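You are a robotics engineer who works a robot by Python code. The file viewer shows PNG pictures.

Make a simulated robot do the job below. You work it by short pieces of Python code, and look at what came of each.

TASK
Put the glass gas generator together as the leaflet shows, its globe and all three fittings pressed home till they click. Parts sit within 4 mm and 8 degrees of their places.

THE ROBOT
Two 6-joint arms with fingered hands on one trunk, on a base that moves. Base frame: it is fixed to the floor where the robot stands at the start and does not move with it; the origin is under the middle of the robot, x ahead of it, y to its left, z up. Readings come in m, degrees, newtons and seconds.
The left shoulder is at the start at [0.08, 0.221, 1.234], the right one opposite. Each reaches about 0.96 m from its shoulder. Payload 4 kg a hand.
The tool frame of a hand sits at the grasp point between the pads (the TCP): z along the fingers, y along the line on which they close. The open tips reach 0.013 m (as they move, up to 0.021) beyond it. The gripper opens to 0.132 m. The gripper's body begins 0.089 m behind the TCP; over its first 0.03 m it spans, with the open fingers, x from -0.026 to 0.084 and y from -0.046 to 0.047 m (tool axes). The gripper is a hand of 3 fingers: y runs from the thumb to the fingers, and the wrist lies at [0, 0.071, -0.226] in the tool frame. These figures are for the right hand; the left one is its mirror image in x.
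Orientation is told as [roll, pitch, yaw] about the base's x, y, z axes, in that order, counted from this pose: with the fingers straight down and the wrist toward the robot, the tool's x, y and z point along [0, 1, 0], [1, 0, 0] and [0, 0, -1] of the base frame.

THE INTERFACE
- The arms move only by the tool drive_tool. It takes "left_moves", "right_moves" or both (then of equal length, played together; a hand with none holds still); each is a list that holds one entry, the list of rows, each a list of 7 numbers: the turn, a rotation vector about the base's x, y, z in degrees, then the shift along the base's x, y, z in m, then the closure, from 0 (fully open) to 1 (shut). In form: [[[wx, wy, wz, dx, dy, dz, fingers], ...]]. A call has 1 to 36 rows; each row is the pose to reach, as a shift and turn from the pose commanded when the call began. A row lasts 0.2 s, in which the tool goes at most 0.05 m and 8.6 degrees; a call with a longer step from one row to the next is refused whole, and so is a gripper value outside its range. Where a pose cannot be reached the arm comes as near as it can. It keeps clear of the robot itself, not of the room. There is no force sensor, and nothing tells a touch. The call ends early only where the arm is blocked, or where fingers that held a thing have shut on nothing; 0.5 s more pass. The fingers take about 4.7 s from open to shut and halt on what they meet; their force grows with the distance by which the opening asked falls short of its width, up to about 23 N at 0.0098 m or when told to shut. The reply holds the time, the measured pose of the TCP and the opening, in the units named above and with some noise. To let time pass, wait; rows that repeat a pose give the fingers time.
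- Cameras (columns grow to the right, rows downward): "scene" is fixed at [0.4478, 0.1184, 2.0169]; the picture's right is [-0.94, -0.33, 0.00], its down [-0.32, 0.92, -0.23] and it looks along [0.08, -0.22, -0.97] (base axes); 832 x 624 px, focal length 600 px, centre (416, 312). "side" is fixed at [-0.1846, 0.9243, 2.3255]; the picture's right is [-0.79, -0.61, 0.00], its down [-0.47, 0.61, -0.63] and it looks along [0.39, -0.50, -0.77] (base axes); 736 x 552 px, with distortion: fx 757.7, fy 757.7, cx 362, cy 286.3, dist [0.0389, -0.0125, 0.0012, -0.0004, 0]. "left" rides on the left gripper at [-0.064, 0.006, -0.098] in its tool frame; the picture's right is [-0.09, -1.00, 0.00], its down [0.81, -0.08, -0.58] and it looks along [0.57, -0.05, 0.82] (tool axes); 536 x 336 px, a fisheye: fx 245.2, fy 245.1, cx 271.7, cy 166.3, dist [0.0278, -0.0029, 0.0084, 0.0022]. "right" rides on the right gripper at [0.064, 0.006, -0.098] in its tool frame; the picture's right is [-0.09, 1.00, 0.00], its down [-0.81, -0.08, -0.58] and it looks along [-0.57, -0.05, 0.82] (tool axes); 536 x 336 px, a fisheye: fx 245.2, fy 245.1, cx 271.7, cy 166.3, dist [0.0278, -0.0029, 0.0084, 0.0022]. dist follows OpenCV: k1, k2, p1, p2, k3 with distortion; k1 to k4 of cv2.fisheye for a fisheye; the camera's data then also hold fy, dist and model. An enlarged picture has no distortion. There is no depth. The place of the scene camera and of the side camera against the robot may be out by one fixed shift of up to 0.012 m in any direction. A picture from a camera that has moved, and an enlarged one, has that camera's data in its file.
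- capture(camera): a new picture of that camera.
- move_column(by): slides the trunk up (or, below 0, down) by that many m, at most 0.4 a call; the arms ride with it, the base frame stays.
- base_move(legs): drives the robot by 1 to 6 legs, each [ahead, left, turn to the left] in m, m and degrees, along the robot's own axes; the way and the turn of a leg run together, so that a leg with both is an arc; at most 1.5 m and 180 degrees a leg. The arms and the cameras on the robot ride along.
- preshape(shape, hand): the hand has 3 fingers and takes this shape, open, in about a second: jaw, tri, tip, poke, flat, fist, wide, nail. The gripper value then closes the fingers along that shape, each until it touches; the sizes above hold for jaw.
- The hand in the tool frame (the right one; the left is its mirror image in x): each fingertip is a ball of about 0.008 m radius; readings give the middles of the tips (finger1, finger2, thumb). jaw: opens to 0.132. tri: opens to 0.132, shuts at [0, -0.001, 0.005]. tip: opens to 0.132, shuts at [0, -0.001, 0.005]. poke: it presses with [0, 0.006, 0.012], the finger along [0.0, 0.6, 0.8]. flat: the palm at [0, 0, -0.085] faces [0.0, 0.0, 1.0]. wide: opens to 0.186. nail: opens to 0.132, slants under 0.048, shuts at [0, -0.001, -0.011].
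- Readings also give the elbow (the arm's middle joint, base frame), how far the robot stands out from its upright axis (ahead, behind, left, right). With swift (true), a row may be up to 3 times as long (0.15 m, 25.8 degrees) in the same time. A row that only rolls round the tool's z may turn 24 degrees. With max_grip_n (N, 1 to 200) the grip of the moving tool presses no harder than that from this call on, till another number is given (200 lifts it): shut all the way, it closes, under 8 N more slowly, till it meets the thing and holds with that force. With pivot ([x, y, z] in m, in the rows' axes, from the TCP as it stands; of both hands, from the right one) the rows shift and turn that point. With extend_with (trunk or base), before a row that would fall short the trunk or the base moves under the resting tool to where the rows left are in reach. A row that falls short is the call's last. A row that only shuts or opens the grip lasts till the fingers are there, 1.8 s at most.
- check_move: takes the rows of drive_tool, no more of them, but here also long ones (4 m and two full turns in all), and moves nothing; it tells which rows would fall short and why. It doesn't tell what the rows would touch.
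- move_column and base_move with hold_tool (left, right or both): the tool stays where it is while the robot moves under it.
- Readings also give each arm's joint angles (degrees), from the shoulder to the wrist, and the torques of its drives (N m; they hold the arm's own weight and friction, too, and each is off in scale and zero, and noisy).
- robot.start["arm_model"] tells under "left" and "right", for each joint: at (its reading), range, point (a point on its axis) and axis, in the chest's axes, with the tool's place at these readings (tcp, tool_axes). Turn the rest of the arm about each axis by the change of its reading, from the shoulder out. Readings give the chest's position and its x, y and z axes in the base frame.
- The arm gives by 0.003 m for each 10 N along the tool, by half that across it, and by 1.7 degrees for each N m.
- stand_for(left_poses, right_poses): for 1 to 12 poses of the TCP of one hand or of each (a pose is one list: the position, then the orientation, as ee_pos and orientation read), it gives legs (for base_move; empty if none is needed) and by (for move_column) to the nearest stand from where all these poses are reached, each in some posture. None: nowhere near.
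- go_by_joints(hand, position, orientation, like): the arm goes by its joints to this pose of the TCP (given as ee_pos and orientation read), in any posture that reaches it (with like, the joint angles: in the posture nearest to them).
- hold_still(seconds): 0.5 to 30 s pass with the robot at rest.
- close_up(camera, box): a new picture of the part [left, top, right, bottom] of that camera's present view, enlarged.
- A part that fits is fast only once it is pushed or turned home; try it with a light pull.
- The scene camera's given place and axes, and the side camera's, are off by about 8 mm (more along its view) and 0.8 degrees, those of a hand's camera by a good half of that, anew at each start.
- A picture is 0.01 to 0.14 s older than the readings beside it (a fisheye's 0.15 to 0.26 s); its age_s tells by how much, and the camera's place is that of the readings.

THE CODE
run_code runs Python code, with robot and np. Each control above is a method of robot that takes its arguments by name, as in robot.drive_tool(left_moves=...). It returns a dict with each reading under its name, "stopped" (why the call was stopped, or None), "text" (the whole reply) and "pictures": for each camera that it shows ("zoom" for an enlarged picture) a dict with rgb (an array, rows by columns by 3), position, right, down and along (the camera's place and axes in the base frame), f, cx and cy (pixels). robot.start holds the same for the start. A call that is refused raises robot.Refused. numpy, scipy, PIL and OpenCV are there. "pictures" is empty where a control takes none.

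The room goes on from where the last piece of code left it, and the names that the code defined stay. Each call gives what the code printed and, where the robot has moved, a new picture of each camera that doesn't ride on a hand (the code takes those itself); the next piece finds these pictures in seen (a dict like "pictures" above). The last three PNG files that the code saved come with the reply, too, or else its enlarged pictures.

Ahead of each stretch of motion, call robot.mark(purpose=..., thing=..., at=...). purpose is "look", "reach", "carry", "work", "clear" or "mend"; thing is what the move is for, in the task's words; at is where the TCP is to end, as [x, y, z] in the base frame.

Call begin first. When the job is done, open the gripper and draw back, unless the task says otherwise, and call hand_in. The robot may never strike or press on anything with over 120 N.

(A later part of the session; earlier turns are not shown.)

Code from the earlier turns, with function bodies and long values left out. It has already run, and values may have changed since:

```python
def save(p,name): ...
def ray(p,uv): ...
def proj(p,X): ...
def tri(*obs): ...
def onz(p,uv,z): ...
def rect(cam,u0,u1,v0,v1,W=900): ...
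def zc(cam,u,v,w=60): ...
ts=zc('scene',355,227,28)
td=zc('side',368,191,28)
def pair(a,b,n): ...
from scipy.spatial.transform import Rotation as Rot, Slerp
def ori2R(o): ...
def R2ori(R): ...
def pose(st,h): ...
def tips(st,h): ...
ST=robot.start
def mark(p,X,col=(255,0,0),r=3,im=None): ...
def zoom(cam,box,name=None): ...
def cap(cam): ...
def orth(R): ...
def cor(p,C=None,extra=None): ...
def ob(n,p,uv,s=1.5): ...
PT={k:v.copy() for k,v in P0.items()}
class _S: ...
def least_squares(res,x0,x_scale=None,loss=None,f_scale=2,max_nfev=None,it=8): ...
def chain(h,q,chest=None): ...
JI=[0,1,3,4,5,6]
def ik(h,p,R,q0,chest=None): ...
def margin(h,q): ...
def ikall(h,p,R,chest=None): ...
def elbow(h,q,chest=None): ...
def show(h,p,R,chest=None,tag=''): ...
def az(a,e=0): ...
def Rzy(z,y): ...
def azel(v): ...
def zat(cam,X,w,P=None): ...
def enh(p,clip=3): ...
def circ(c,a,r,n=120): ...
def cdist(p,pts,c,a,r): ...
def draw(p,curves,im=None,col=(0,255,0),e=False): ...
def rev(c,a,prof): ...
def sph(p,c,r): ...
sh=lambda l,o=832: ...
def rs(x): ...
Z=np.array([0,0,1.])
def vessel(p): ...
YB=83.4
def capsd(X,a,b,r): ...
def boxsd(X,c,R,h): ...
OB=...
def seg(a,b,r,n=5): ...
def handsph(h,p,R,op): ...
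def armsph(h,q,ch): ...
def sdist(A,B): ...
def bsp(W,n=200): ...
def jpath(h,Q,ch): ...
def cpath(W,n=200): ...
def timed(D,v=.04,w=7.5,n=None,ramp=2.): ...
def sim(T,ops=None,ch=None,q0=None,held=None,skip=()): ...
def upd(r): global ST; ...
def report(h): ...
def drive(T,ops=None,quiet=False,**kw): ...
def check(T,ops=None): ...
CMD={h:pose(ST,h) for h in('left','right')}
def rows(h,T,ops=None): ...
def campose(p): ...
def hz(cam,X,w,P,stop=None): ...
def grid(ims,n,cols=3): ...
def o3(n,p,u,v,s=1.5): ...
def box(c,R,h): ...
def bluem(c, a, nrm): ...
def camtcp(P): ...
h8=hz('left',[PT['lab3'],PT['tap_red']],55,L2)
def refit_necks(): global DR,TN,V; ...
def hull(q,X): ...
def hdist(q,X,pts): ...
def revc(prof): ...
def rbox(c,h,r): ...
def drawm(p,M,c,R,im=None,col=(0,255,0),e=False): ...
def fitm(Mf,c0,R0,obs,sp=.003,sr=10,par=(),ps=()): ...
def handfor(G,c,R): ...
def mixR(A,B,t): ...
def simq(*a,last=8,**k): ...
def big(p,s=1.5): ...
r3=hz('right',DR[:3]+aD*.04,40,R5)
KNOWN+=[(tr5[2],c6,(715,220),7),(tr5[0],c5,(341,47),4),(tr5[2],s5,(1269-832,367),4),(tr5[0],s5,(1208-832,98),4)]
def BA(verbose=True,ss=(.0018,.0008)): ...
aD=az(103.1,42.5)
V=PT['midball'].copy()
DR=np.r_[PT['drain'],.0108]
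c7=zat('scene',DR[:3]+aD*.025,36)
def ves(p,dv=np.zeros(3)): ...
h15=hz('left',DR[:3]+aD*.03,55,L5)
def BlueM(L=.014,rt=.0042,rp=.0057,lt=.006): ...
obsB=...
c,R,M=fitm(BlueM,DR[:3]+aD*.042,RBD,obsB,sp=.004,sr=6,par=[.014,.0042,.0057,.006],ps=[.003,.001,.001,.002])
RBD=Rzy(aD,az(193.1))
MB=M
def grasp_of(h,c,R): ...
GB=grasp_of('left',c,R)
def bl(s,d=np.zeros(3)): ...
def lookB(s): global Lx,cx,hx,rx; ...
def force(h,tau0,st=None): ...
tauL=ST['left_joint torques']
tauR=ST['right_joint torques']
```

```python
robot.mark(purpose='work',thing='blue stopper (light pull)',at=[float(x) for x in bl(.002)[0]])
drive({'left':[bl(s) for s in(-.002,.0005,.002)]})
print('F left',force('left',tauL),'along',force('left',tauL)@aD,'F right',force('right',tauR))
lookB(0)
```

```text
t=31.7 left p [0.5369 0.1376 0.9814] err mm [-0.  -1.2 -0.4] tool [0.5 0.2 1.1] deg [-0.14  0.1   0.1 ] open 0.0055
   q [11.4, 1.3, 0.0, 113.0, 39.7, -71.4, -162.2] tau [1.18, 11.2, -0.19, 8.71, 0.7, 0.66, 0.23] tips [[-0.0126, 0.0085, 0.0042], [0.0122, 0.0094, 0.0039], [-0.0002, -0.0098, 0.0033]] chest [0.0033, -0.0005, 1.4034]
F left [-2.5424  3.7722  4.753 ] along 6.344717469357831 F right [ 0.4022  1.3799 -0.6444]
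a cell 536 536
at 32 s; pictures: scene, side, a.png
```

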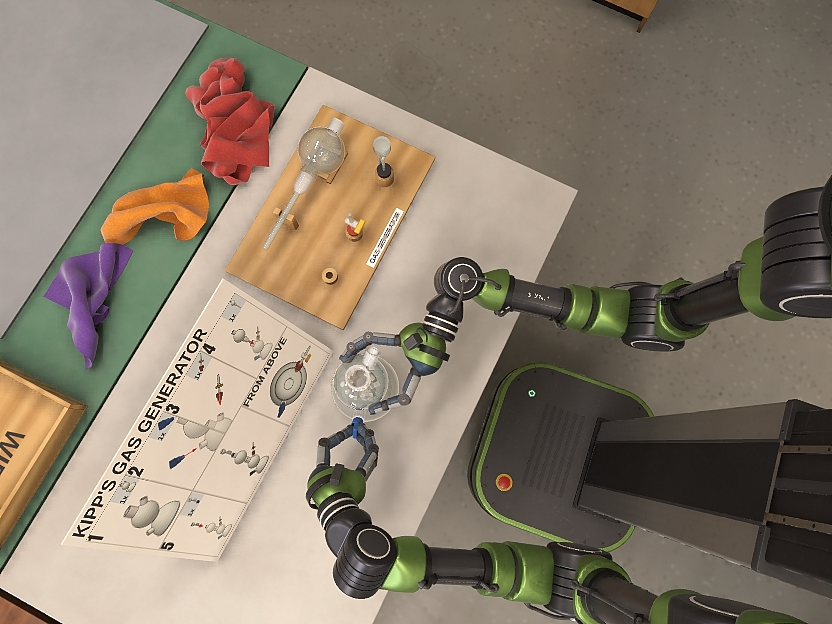

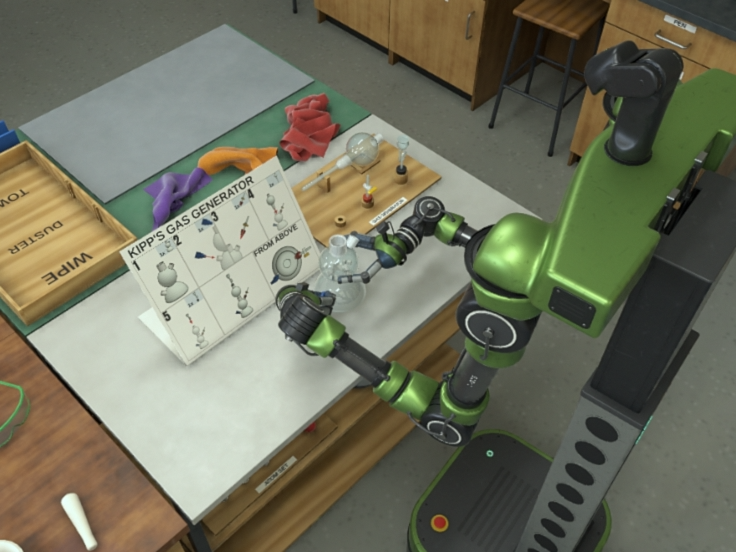

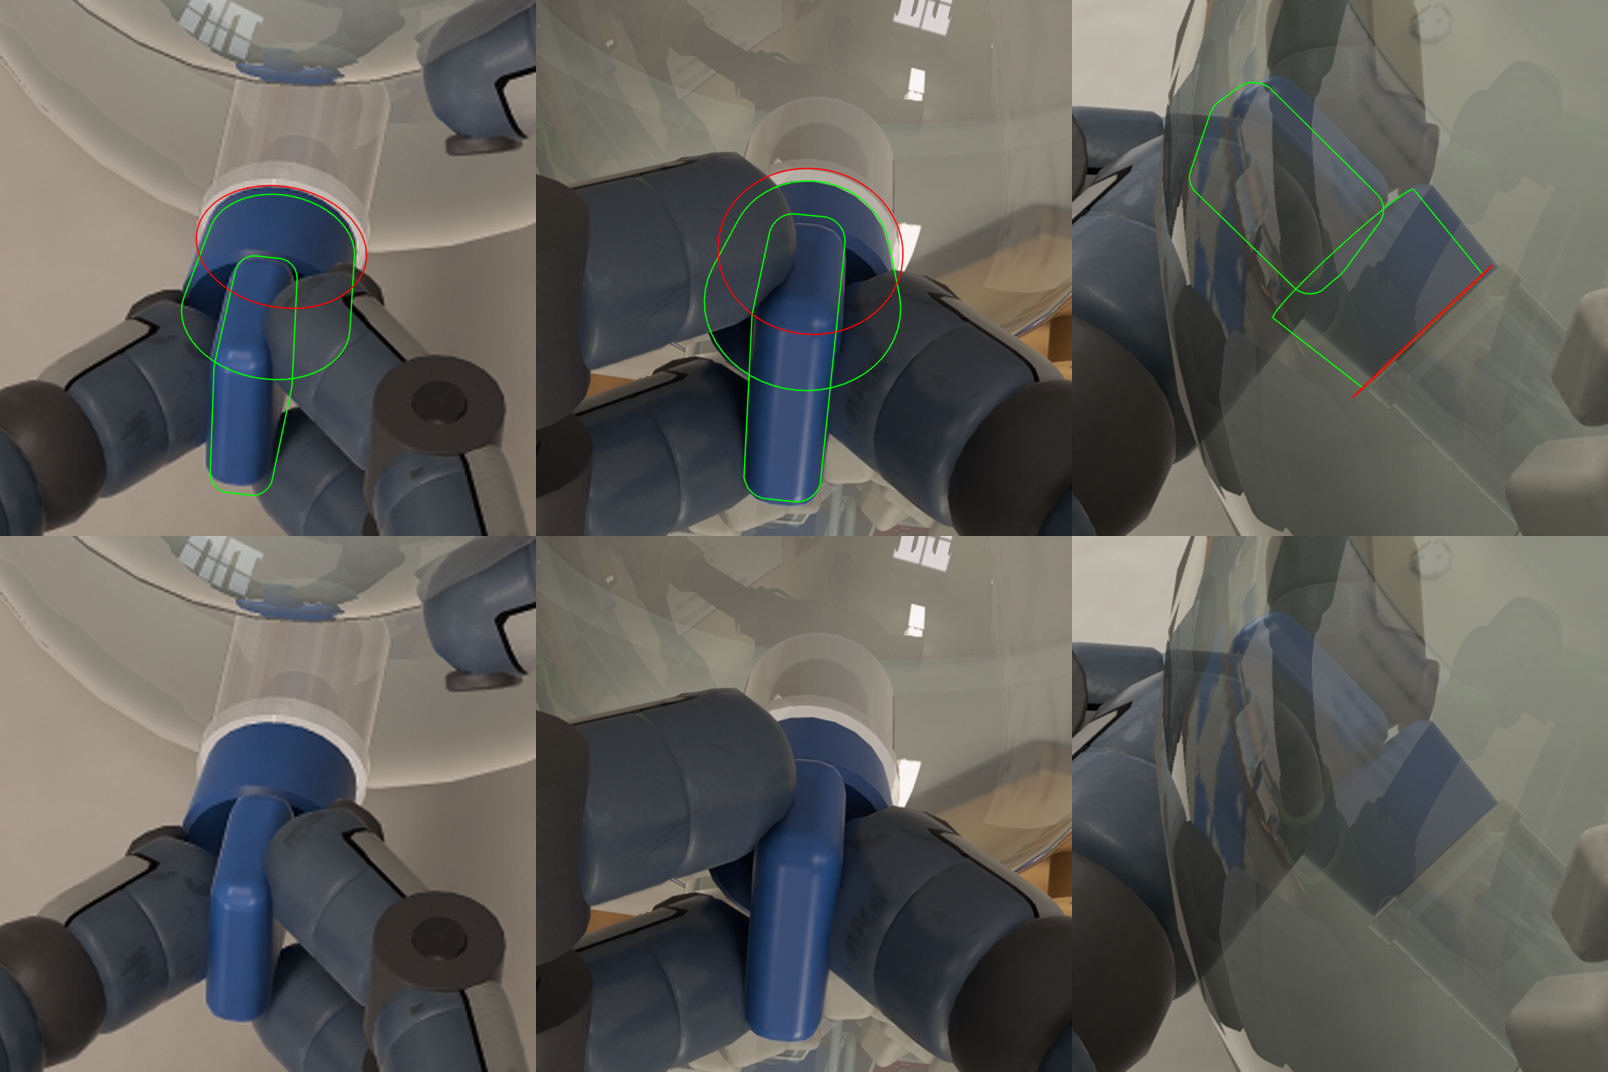

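```python
del OB['blue']
OB['blue']=lambda X:capsd(X,DR[:3],DR[:3]+aD*.024,.0135)
ch=np.array(ST['chest position'])
TA=(PT['tap_red']+PT['tap_wood']+PT['tap_tip'])/3;print(PT['tap_red'],PT['tap_wood'],PT['tap_tip'],azel(PT['tap_yel']-TA))
RR2=Rzy(-Z,az(YB-180));pR2=np.r_[PT['tap_red'][:2],PT['tap_red'][2]-.0006]-RR2[:,1]*.002
p0,R0_=CMD['right']
W=[CMD['right'],(p0-R0_[:,2]*.06,R0_),(p0-R0_[:,2]*.12+[.02,-.02,.03],mixR(R0_,RR2,.15)),([.60,-.17,1.10],mixR(R0_,RR2,.75)),(pR2+[-.005,0,.14],RR2),(pR2+Z*.10,RR2),(pR2+Z*.06,RR2)]
TR=timed(cpath(W),v=.035,w=8,ramp=2.5);n=len(TR)
RL3=Rzy(-az(118,18),az(208));pL3=np.r_[V[:2]+[.0002,-.0008],1.0705]-RL3[:,2]*.004-RL3[:,1]*.0012
p0,R0_=CMD['left']
WL=[CMD['left'],(p0+aD*.04,R0_),(pL3-RL3[:,2]*.11+Z*-.02,mixR(R0_,RL3,.7)),(pL3-RL3[:,2]*.06,RL3),(pL3,RL3)]
TL=timed(cpath(WL),n=n,ramp=4)
T={'left':[CMD['left']]+TL,'right':[CMD['right']]+TR}
ops={'left':np.r_[.024,np.minimum(.064,.024+.004*np.arange(1,n+1))],'right':np.r_[[.106]*4,np.maximum(.052,.106-.005*np.arange(1,n-2))]}
sim(T,ops);check(T,ops)
```

```text
[ 0.6814 -0.2197  0.9388] [ 0.6813 -0.2201  0.9254] [ 0.681  -0.2202  1.0115] [173.6944  40.4393]
 0 l [0.537 0.139 0.982] [  12    2  113   40  -72 -163] m9 blue -2 | r [0.555 0.054 1.01 ] [ -10    0  100 -100   80 -162] m10 vessel 5 | arms 16
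 1 l [0.537 0.14  0.983] [  12    2  113   40  -72 -163] m9 blue 0 | r [0.55  0.049 1.011] [  -9   -1  101  -99   81 -162] m10 vessel 5 | arms 21
 2 l [0.535 0.144 0.988] [  13    2  113   40  -73 -163] m9 blue 3 | r [0.538 0.034 1.016] [  -7   -3  104  -99   83 -161] m11 vessel 8 | arms 40
 3 l [0.533 0.15  0.996] [  14    2  115   41  -74 -162] m10 blue 7 | r [0.521 0.007 1.026] [  -3   -6  110 -100   86 -156] m16 vessel 21 | arms 73
 4 l [0.53  0.156 1.01 ] [  15    1  117   42  -75 -161] m11 blue 17 | r [ 0.513 -0.023  1.041] [   1   -7  116 -102   90 -146] m25 vessel 35 | arms 105
 5 l [0.525 0.158 1.025] [  16    0  119   43  -74 -158] m14 blue 29 | r [ 0.516 -0.049  1.054] [   3   -6  121 -104   93 -135] m22 vessel 43 | arms 128
 6 l [0.522 0.157 1.037] [  17   -1  121   44  -73 -156] m16 blue 39 | r [ 0.523 -0.07   1.063] [   5   -3  123 -107   95 -124] m20 vessel 40 | arms 146
 7 l [0.52  0.154 1.048] [  17   -2  123   44  -71 -154] m18 blue 48 | r [ 0.534 -0.089  1.071] [   6    1  124 -110   98 -113] m17 vessel 43 | arms 162
 8 l [0.518 0.15  1.058] [  17   -4  125   44  -69 -151] m21 vessel 56 | r [ 0.546 -0.106  1.077] [   6    5  124 -113  101 -103] m14 vessel 54 | arms 177
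 9 l [0.517 0.145 1.066] [  16   -5  127   44  -67 -149] m20 vessel 57 | r [ 0.56  -0.123  1.082] [   7   10  122 -115  104  -94] m11 vessel 69 | arms 193
10 l [0.517 0.139 1.074] [  15   -7  128   44  -64 -146] m19 vessel 57 | r [ 0.575 -0.139  1.086] [   7   15  119 -118  107  -87] m8 vessel 88 | arms 208
11 l [0.519 0.13  1.08 ] [  14   -8  129   42  -60 -143] m18 vessel 54 | r [ 0.591 -0.155  1.089] [   7   20  114 -121  110  -80] m5 tap 90 | arms 217
12 l [0.524 0.117 1.084] [  11   -9  129   40  -56 -139] m18 vessel 44 | r [ 0.609 -0.171  1.09 ] [   6   26  108 -124  112  -75] m3 tap 78 | arms 224
13 l [0.531 0.102 1.084] [   8  -10  128   37  -52 -136] m19 vessel 31 | r [ 0.63  -0.187  1.089] [   6   31  101 -127  114  -71] m1 tap 67 | arms 232
14 l [0.539 0.087 1.081] [   5   -9  127   34  -48 -133] m20 vessel 20 | r [ 0.653 -0.203  1.08 ] [   6   36   91 -131  114  -69] m1 tap 54 | arms 242
15 l [0.546 0.074 1.077] [   2   -9  126   31  -46 -130] m21 vessel 13 | r [ 0.675 -0.215  1.058] [   6   40   80 -135  112  -70] m3 tap 37 | arms 251
16 l [0.55  0.065 1.074] [   0   -8  125   29  -45 -129] m22 vessel 9 | r [ 0.681 -0.218  1.025] [   6   40   75 -137  109  -73] m6 tap 21 | arms 248
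17 l [0.553 0.06  1.072] [  -1   -8  124   28  -44 -128] m23 vessel 7 | r [ 0.682 -0.218  1.005] [   6   39   73 -138  107  -75] m8 tap 18 | arms 242
18 l [0.554 0.058 1.072] [  -1   -8  124   28  -44 -128] m23 vessel 6 | r [ 0.682 -0.218  0.998] [   6   39   73 -138  106  -76] m9 tap 14 | arms 240
every row is in reach
left fingertips at the last pose, as now bent (base frame): [[0.546, 0.054, 1.06], [0.549, 0.048, 1.083], [0.564, 0.061, 1.072]]
right fingertips at the last pose, as now bent (base frame): [[0.687, -0.269, 0.994], [0.663, -0.266, 0.994], [0.686, -0.17, 0.995]]
at 32 s; pictures: scene, side
```

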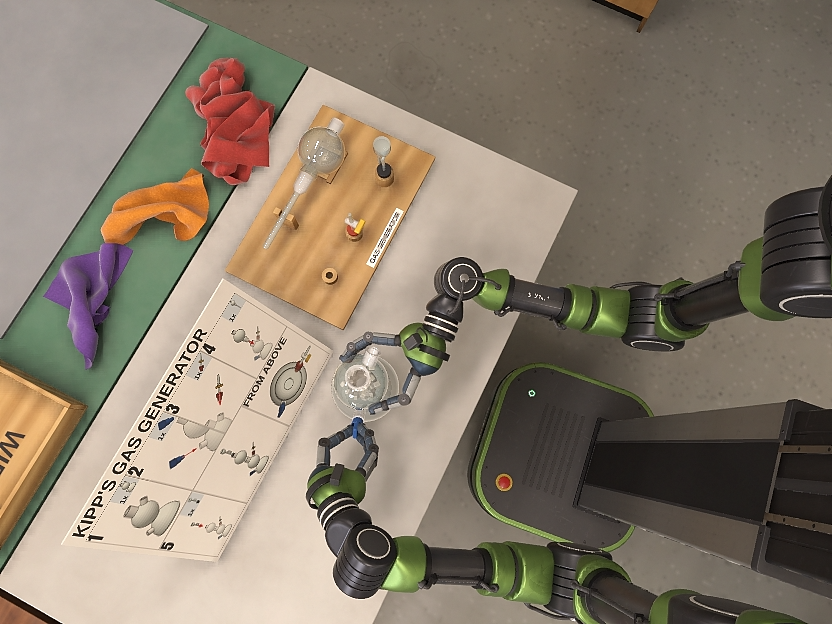

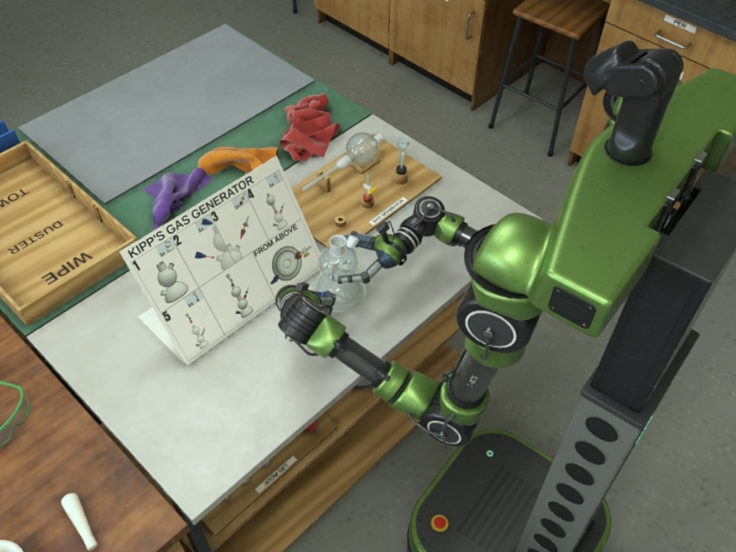

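```python
p0,R0_=CMD['right']
W=[CMD['right'],(p0-R0_[:,2]*.06,R0_),(p0-R0_[:,2]*.12+[.02,-.02,.03],mixR(R0_,RR2,.15)),([.60,-.17,1.085],mixR(R0_,RR2,.68)),(pR2+[-.005,0,.125],mixR(R0_,RR2,.98)),(pR2+Z*.095,RR2),(pR2+Z*.06,RR2)]
TR=timed(cpath(W),n=20,ramp=3.5);n=len(TR)
TL=timed(cpath(WL),n=n,ramp=4)
T={'left':TL,'right':TR}
ops={'left':np.minimum(.064,.024+.004*np.arange(1,n+1)),'right':np.r_[[.108]*4,np.maximum(.052,.108-.005*np.arange(1,n-3))]}
simq(T,ops,last=20);r=check(T,ops);assert r['text'].startswith('every row')
robot.mark(purpose='clear',thing='blue stopper',at=[float(x) for x in CMD['left'][0]])
drive({'left':[CMD['left']],'right':[CMD['right']]},{'left':[.024],'right':[.104]})
robot.mark(purpose='reach',thing='tap with red bung',at=[float(x) for x in pR2])
drive(T,ops)
L7=cap('left');L7['stop']='l7';R7=cap('right');R7['stop']='r7';print(camtcp(L7),camtcp(R7))
tr7=tips(ST,'right');tl7=tips(ST,'left')
pair(big(L7),big(R7),'a')
c9=zat('scene',V+Z*.03,70);s9=zat('side',V+Z*.03,60)
pair(mark(cor(c9),tl7,im=draw(c9,ves(c9))),mark(cor(s9),tl7,im=draw(s9,ves(s9))),'b')
c10=zat('scene',PT['tap_yel'],45);s10=zat('side',PT['tap_yel'],35)
pair(mark(cor(c10),tr7),mark(cor(s10),tr7),'c')
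```

```text
0 l [0.537 0.14  0.983] [  12    2  113   40  -72 -163] m9 blue 0 | r [0.551 0.051 1.011] [  -9    0  100  -99   81 -162] m10 vessel 6 | arms 19
 1 l [0.536 0.144 0.987] [  12    2  113   40  -73 -163] m9 blue 3 | r [0.542 0.039 1.014] [  -8   -2  103  -99   82 -161] m11 vessel 7 | arms 33
 2 l [0.534 0.149 0.994] [  13    2  114   41  -74 -162] m10 blue 7 | r [0.528 0.019 1.021] [  -5   -5  107 -100   85 -159] m13 vessel 15 | arms 58
 3 l [0.531 0.154 1.006] [  15    1  116   42  -74 -161] m11 blue 14 | r [ 0.515 -0.011  1.034] [  -1   -7  114 -101   88 -151] m21 vessel 30 | arms 91
 4 l [0.527 0.157 1.019] [  16    1  118   43  -74 -159] m13 blue 25 | r [ 0.513 -0.038  1.047] [   2   -7  119 -103   91 -141] m24 vessel 42 | arms 117
 5 l [0.524 0.158 1.031] [  17    0  120   43  -74 -157] m15 blue 34 | r [ 0.519 -0.059  1.056] [   5   -5  122 -105   94 -131] m21 vessel 42 | arms 135
 6 l [0.521 0.156 1.041] [  17   -2  122   44  -72 -155] m17 blue 43 | r [ 0.528 -0.078  1.062] [   6   -2  123 -107   96 -122] m19 vessel 40 | arms 151
 7 l [0.519 0.153 1.05 ] [  17   -3  124   44  -71 -153] m19 blue 51 | r [ 0.538 -0.095  1.067] [   7    1  123 -110   98 -113] m17 vessel 44 | arms 166
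 8 l [0.518 0.15  1.059] [  17   -4  125   44  -69 -151] m21 vessel 56 | r [ 0.55  -0.111  1.071] [   7    5  122 -112  101 -105] m14 vessel 55 | arms 181
 9 l [0.517 0.145 1.066] [  16   -5  127   44  -67 -149] m20 vessel 57 | r [ 0.564 -0.127  1.074] [   8    9  121 -114  103  -98] m12 vessel 70 | arms 197
10 l [0.517 0.14  1.073] [  16   -7  128   44  -64 -146] m19 vessel 57 | r [ 0.578 -0.142  1.076] [   8   14  118 -117  106  -92] m9 vessel 88 | arms 211
11 l [0.518 0.133 1.079] [  14   -8  129   43  -61 -144] m18 vessel 55 | r [ 0.593 -0.156  1.077] [   8   18  114 -120  108  -86] m7 tap 80 | arms 220
12 l [0.522 0.123 1.083] [  12   -9  129   41  -58 -141] m18 vessel 49 | r [ 0.608 -0.17   1.077] [   8   23  109 -122  110  -81] m5 tap 68 | arms 227
13 l [0.528 0.109 1.084] [   9   -9  129   38  -54 -138] m18 vessel 38 | r [ 0.625 -0.183  1.075] [   7   27  104 -125  112  -77] m3 tap 57 | arms 232
14 l [0.534 0.096 1.083] [   7  -10  128   36  -50 -135] m19 vessel 27 | r [ 0.642 -0.195  1.071] [   7   31   97 -128  112  -75] m3 tap 47 | arms 237
15 l [0.541 0.083 1.08 ] [   4   -9  127   33  -48 -132] m20 vessel 17 | r [ 0.66  -0.207  1.063] [   7   36   89 -132  112  -73] m3 tap 38 | arms 243
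16 l [0.547 0.072 1.077] [   2   -9  125   31  -46 -130] m22 vessel 12 | r [ 0.677 -0.216  1.043] [   7   40   79 -136  111  -72] m4 tap 27 | arms 251
17 l [0.551 0.064 1.074] [   0   -8  125   29  -45 -129] m22 vessel 9 | r [ 0.681 -0.218  1.018] [   6   40   75 -137  108  -74] m7 tap 20 | arms 248
18 l [0.553 0.06  1.072] [  -1   -8  124   28  -44 -128] m23 vessel 7 | r [ 0.682 -0.218  1.003] [   6   39   73 -138  107  -75] m8 tap 17 | arms 242
19 l [0.554 0.058 1.072] [  -1   -8  124   28  -44 -128] m23 vessel 6 | r [ 0.682 -0.218  0.998] [   6   39   73 -138  106  -76] m9 tap 14 | arms 240
every row is in reach
left fingertips at the last pose, as now bent (base frame): [[0.546, 0.054, 1.06], [0.549, 0.048, 1.083], [0.564, 0.061, 1.072]]
right fingertips at the last pose, as now bent (base frame): [[0.687, -0.269, 0.994], [0.663, -0.266, 0.994], [0.686, -0.17, 0.995]]
t=33.0 left p [0.5367 0.1394 0.9839] err mm [-0.2  0.6  2.1] tool [ 1.1  0.2 -1.9] deg [-0.14  0.1   0.1 ] open 0.0248
   q [11.6, 1.4, 0.0, 113.1, 39.8, -71.7, -162.2] tau [-0.33, 10.15, -0.39, 7.44, 0.51, 0.58, 0.15] tips [[-0.0125, 0.0198, 0.0051], [0.0128, 0.0193, 0.0047], [-0.0001, -0.0207, 0.0037]] chest [0.0028, -0.0002, 1.4036]
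t=33.0 right p [0.5527 0.0527 1.0109] err mm [-2.1 -1.7  0.8] tool [ 0.3 -0.4 -2.8] deg [0.13 0.15 0.1 ] open 0.1036
   q [-9.3, -0.1, 0.0, 100.2, -99.5, 80.9, -161.8] tau [1.24, 8.33, -1.91, 6.35, 0.99, -0.05, 0.02] tips [[0.012, 0.0595, 0.0047], [-0.012, 0.0594, 0.0059], [0.0001, -0.0608, 0.0042]] chest [0.0028, -0.0002, 1.4036]
t=37.5 left p [0.5554 0.0572 1.0733] err mm [ 1.1 -0.9  1.6] tool [ 1.9 -0.6  0.8] deg [-0.09  0.18 -0.2 ] open 0.064
   q [-1.0, -8.0, 0.0, 124.3, 28.0, -44.5, -127.4] tau [-0.68, 7.84, -0.12, 7.34, 0.28, 0.97, 0.22] tips [[-0.0122, 0.0403, 0.0054], [0.0114, 0.0408, 0.0054], [0.0003, -0.0408, 0.004]] chest [0.0035, -0.0016, 1.4034]
t=37.5 right p [ 0.68   -0.2192  1.0005] err mm [-1.7 -1.5  2.3] tool [-1.5  1.6 -2.3] deg [-0.11 -0.09  0.1 ] open 0.0519
   q [6.6, 38.2, 0.0, 74.0, -137.9, 106.8, -75.5] tau [0.99, 18.86, -1.53, 5.91, 0.59, -0.03, 0.12] tips [[0.0117, 0.0343, 0.0059], [-0.0124, 0.0339, 0.0047], [0.0002, -0.0345, 0.0036]] chest [0.0035, -0.0016, 1.4034]
[0.555  0.0593 1.0733] [ 0.6801 -0.2211  0.9995]
at 37 s; pictures: scene, side, a.png, b.png, c.png
```

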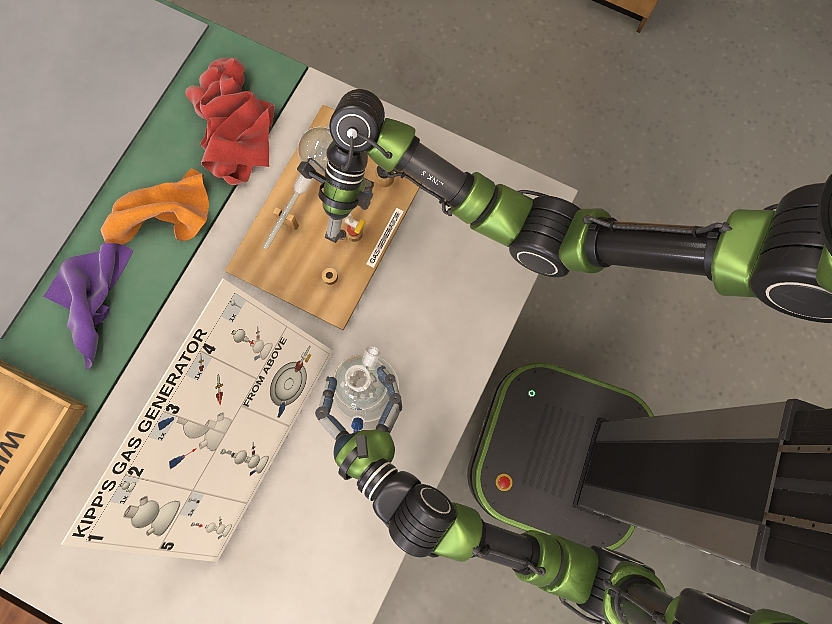

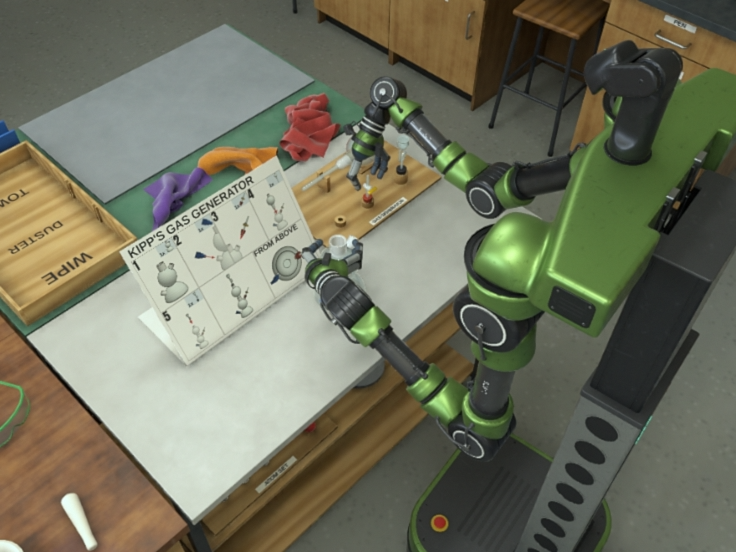

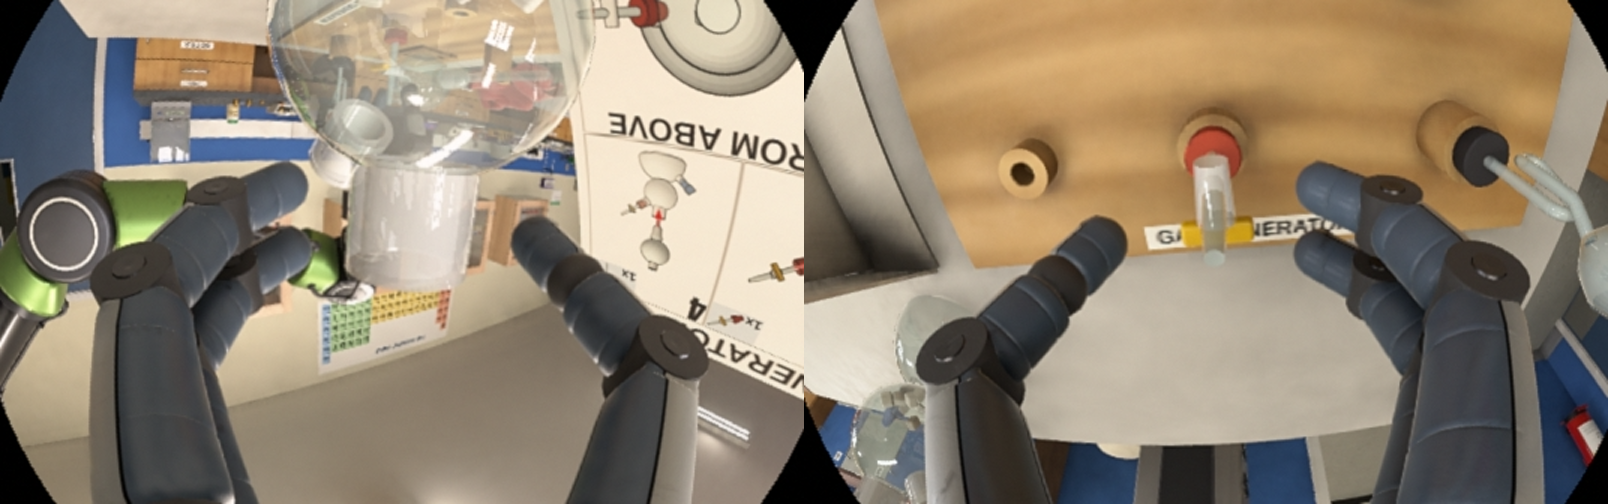

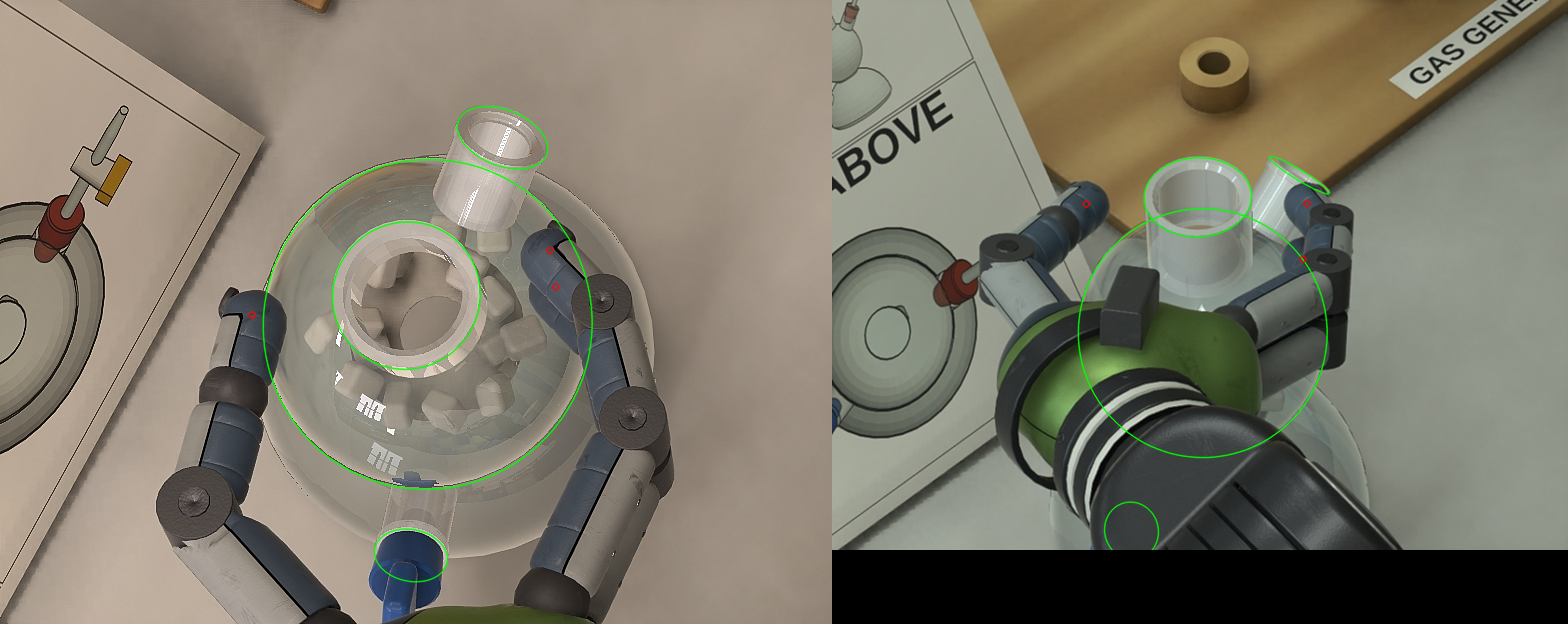

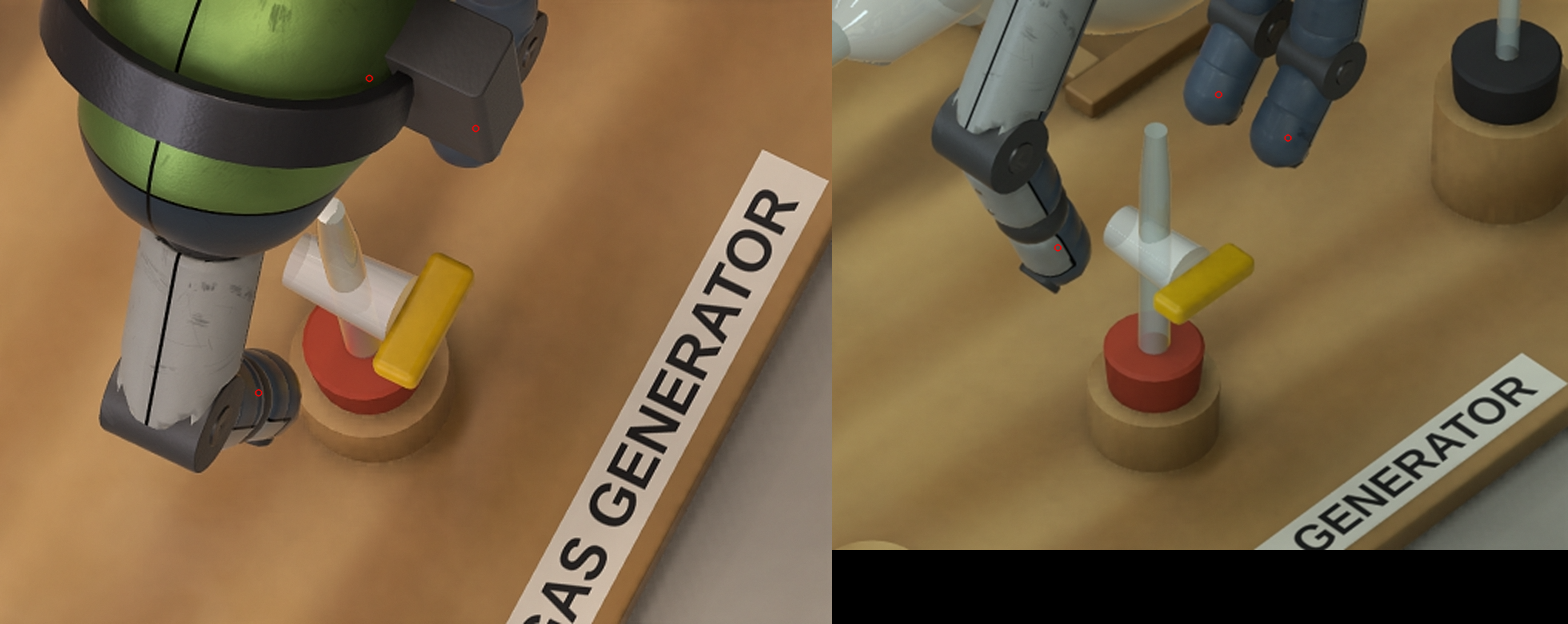

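```python
r7=hz('right',[PT['tap_red'],PT['tap_tip']],55,R7);r8=hz('right',PT['blue_wood'],35,R7);r9=hz('right',PT['fun_blk']+Z*.01,45,R7)
r10=hz('right',[PT['board3'],PT['BR']],30,R7);r11=hz('right',tr7[:2],45,R7);r12=hz('right',[tr7[2],PT['lab1']],45,R7)
pts=np.array([PT[k] for k in['tap_red','tap_tip','tap_wood','blue_wood','fun_blk','board3','BR','lab1','lab2','board4']]+list(tr7))
grid([mark(cor(p),pts) for p in(r7,r8,r9,r10,r11,r12)],'a')
```

```text
a cell 536 536
at 37 s; pictures: a.png
```

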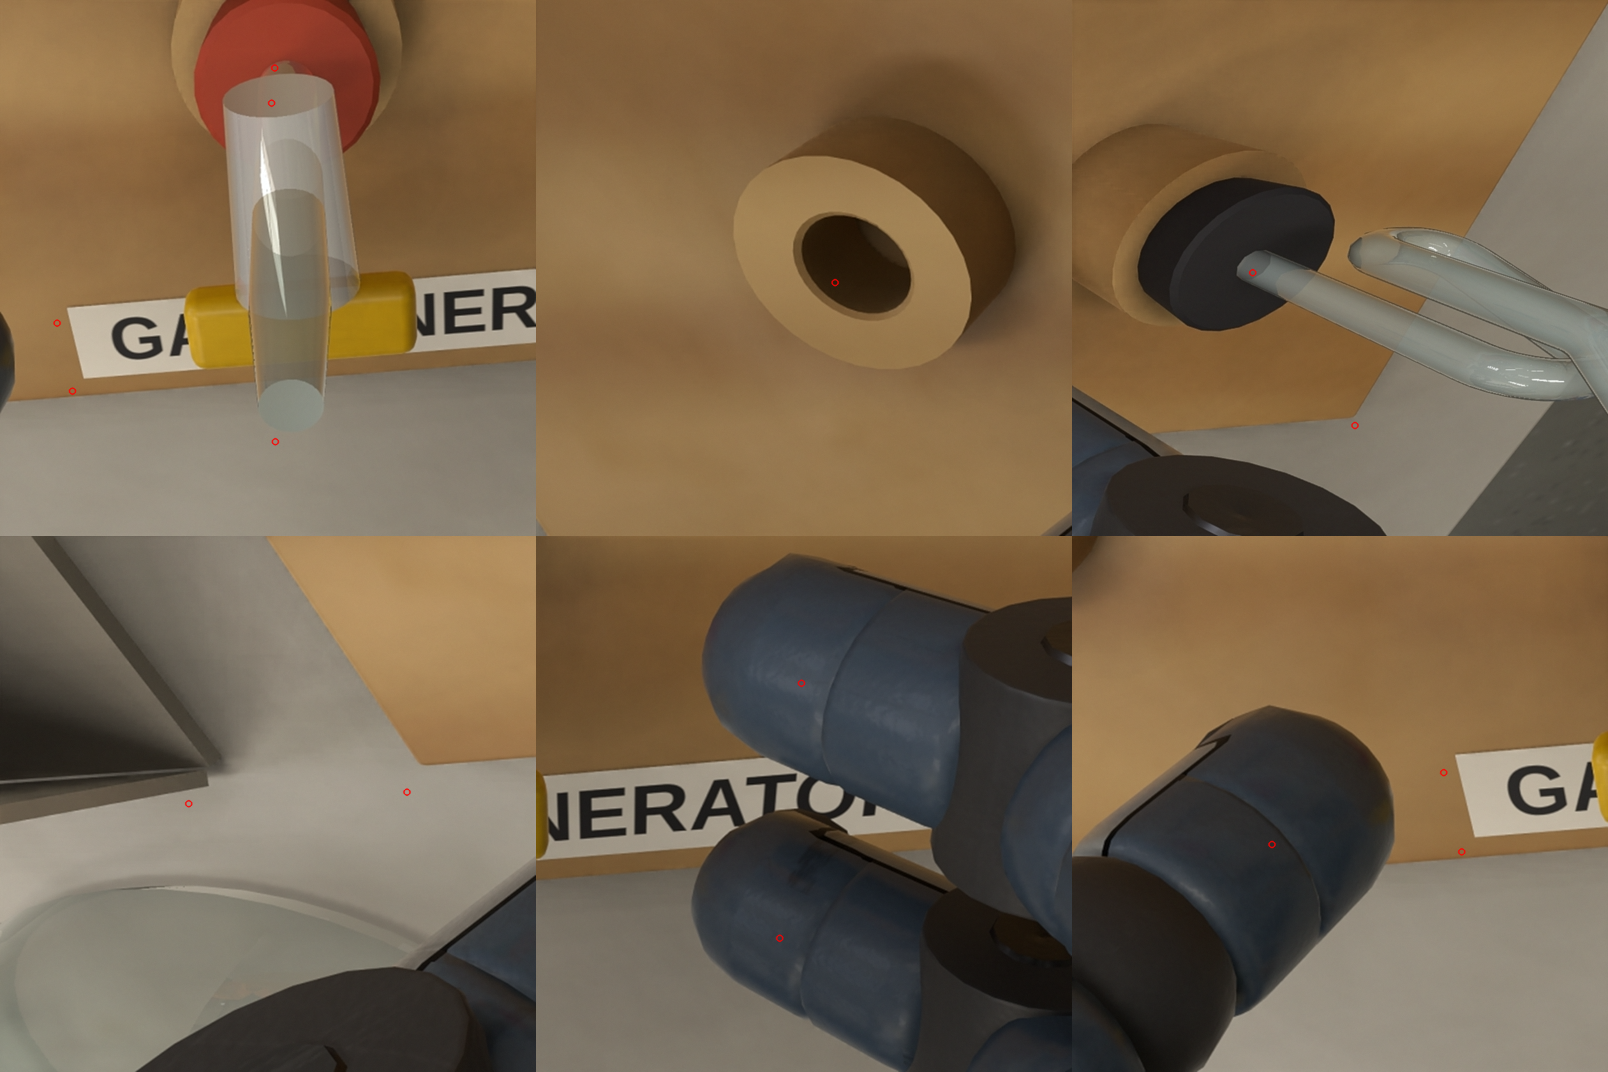

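```python
o3('tap_tip',r7,292,406);o3('tap_red',r7,287,83,2);o3('tap_wood',r7,287,47,4);o3('lab1',r7,68,307);o3('lab2',r7,83,378)
o3('blue_wood',r8,852,265,2);o3('fun_blk',r9,1255,263,2);o3('board4',r9,1355,417,2);o3('board3',r10,419,765,3);o3('BR',r10,208,785,3)
ob('blue_wood',s9,(1214-832,62),1)
KNOWN+=[(tr7[0],r11,(805-536,660-536),15),(tr7[1],r11,(783-536,905-536),15),(tr7[2],r12,(1290-1072,820-536),15),(tr7[0],s10,(1213-832,96),5),(tr7[1],s10,(1280-832,138),5),(tr7[2],s10,(1060-832,253),5)]
BA(['drain','tapneck','neck_top','midball','tap_red','tap_tip','tap_wood','g_ball','fun_top','fun_blk'])
def TapM(L=.014,rt=.007,rp=.0085,r0=.0113,r1=.0127,hh=.0133):
    bar=np.vstack([circ([0,y,.0465],[0,1,0],r,32) for y,r in[(-.0125,.0058),(.0125,.0072)]])
    return {'cap':revc([(0,r0),(hh,r1)]),'rim':revc([(hh,r1)]),'plug':revc([(0,rp),(-L+.006,rp),(-L,rt)]),'tube':revc([(hh,.0038),(.068,.0038),(.086,.0027)]),'tip':revc([(.086,.0027)]),'bar':bar,'yel':rbox([0,.0172,.0465],[.0135,.0047,.003],.0015)}
RT0=Rzy(Z,az(YB+90));T0=np.r_[PT['tap_red'][:2],PT['tap_red'][2]-.0133]
M=TapM()
grid([drawm(ts,M,T0,RT0)[50:586,130:666],drawm(td,M,T0,RT0)[:536,100:636],drawm(h8,M,T0,RT0),drawm(r7,M,T0,RT0)],'a',2)
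```

```text
scene [-1.01  0.6  -0.42] [  1.9   0.5 -15.8]
side [-0.09 -0.18 -0.14] [ 2.8 -0.7 -2.9]
left [-0.3   0.27 -0.18] [-1.9 -0.6  7.3]
right [-0.27 -0.25  0.6 ] [-0.1 -1.9  9.8]
l1 [ 0.02  0.02 -0.01] [ 0.4 -0.3  0.6]
l2 [-0.02  0.03  0.03] [ 0.3  0.4 -0.2]
l4 [ 0.01 -0.02 -0.  ] [-0.4 -0.2 -0.1]
l5 [-0.03 -0.02 -0.02] [-0.5  0.1 -0.1]
r5 [ 0.04 -0.04 -0.02] [-0.4 -1.7  1.2]
r7 [-0.03 -0.03 -0.06] [-0.6  0.8 -0.6]
drain [0.5404 0.1172 0.9644] [0.3 0.3 0.5]
fun_blk [ 0.6656 -0.3499  0.952 ] [0.4 0.6 0.7]
fun_top [ 0.6655 -0.3501  1.0526] [0.5 0.8 1.2]
g_ball [ 0.7927 -0.3435  0.956 ] [0.8 0.9 1. ]
midball [0.5548 0.0547 1.0104] [0.3 0.3 0.7]
neck_top [0.5548 0.0546 1.0859] [0.3 0.4 0.6]
tap_red [ 0.6815 -0.2207  0.9378] [0.3 0.4 0.6]
tap_tip [ 0.6811 -0.2209  1.0109] [0.3 0.4 0.5]
tap_wood [ 0.6815 -0.2211  0.9243] [0.4 0.5 0.9]
tapneck [0.5487 0.003  1.0575] [0.3 0.3 0.6]
  big 96 [0.2111 0.4355 0.6774] side [ 3.2 -6.2]
   drain scene [-0.9  2.1  1.7  0.1 -2.1 -2.4  0.8  1.4  1.1 -0.5 -0.1 -1.7]
   drain side [ 0.  -0.8 -0.8  0.7  1.1 -0.1  0.2 -0.6 -0.7  0.7  1.1 -0.6]
   drain left [-0.3  0.3 -0.  -0.1 -0. ]
   tapneck scene [ 2.6 -1.1 -1.6 -1.8 -0.7 -0.6 -0.3  0.1  0.1 -0.9 -0.7 -1.3 -0.8  0.5]
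   tapneck side [-1.7  2.   4.2  1.8 -0.5  2.2  2.5  2.5  0.1]
   tapneck right [ 0.2  3.9 -0.7 -1.4 -1.1  0.7  3.7  2.1]
   neck_top side [-0.5 -1.3 -0.3 -0.3]
   neck_top scene [-0.2  0.4 -0.6 -0. ]
   neck_top scene [ 0.8 -0.3  0.   0.9  1.5]
   neck_top left [-0.7 -0.1  0.4]
   midball scene [ 0.2 -0.5  0.4  0.2]
   midball side [-0.7 -1.5 -0.2]
   midball right [ 2.   1.4 -1.  -0.5 -2.7  0.2  2.4  5.6]
{'rD': 0.0108, 'rT': 0.0131, 'rN': 0.0195, 'rB': 0.0467, 'azT': -96.6811, 'elT': 42.8791, 'elD': 42.8211} rms 0.539825277593687
a cell 536 536
at 37 s; pictures: a.png
```

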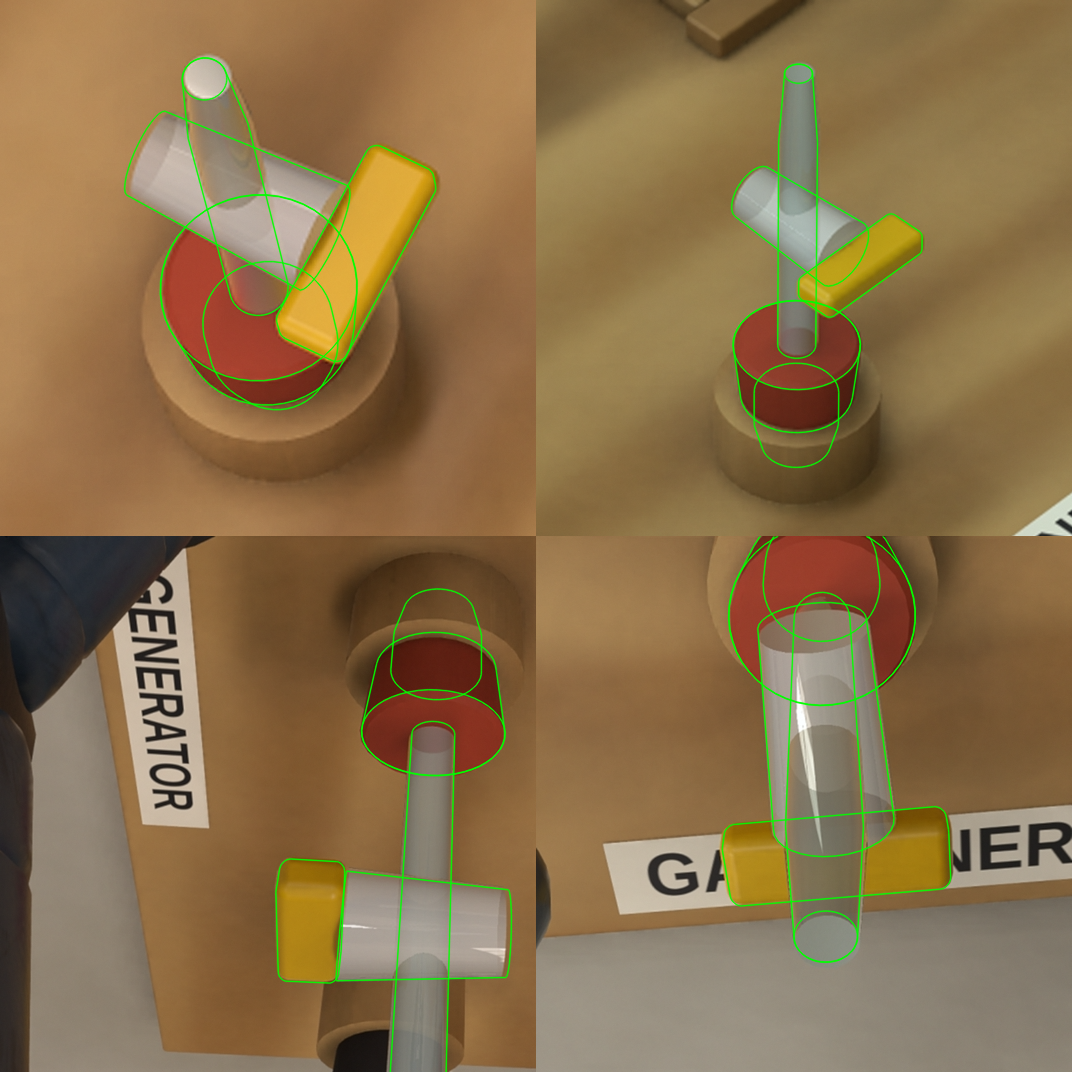

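```python
V=PT['midball'].copy();DR=np.r_[PT['drain'],.0108];TN=np.r_[PT['tapneck'],.013]
pR2=np.array([.6830,-.2169,.9355])
TR=timed(cpath([CMD['right'],(pR2+Z*.03,RR2),(pR2,RR2)]),n=8,ramp=2.5)
p0,R0_=CMD['left'];p1=p0+[-.0015,.001,-.0012]
TL=[(p0+(p1-p0)*min(1,(i+1)/3),R0_) for i in range(8)]
robot.mark(purpose='reach',thing='tap with red bung',at=[float(x) for x in pR2])
drive({'left':TL,'right':TR},{'left':np.linspace(.059,.028,8),'right':np.linspace(.052,.032,8)})
R8=cap('right');R8['stop']='r8';print(camtcp(R8));tr8=tips(ST,'right')
r13=hz('right',T0+Z*.02,80,R8);s11=zat('side',T0+Z*.025,30);c11=zat('scene',T0+Z*.025,40)
grid([mark(cor(r13),tr8,im=drawm(r13,M,T0,RT0)),mark(cor(s11),tr8)[:536,100:636],mark(cor(c11),tr8)[50:586,150:686]],'a')
c9=zat('scene',V+Z*.03,60);s9=zat('side',V+Z*.05,40)
pair(draw(c9,ves(c9)),draw(s9,ves(s9)),'b')
```

```text
t=39.6 left p [0.5525 0.0599 1.0716] err mm [-0.3  0.8  1.1] tool [ 0.8 -0.2 -1.1] deg [-0.14  0.27 -0.2 ] open 0.036
   q [-0.8, -8.2, 0.0, 124.3, 28.4, -44.4, -127.8] tau [-0.87, 6.92, -0.19, 8.02, 0.7, 0.6, 0.17] tips [[-0.0124, 0.0254, 0.0043], [0.0117, 0.0244, 0.0041], [0.0002, -0.024, 0.0032]] chest [0.0037, -0.0014, 1.4034]
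t=39.6 right p [ 0.6816 -0.2185  0.9354] err mm [-1.4 -1.6 -0.1] tool [-1.2  1.8  0.1] deg [-0.11 -0.09  0.1 ] open 0.0325
   q [6.5, 36.2, 0.0, 67.0, -139.4, 99.8, -81.7] tau [1.17, 18.5, -1.87, 5.93, 0.66, 0.06, 0.13] tips [[0.012, 0.0218, 0.0047], [-0.0111, 0.0234, 0.005], [0.0004, -0.0252, 0.0045]] chest [0.0037, -0.0014, 1.4034]
[ 0.6823 -0.2187  0.9367]
a cell 536 536
at 40 s; pictures: scene, side, a.png, b.png
```

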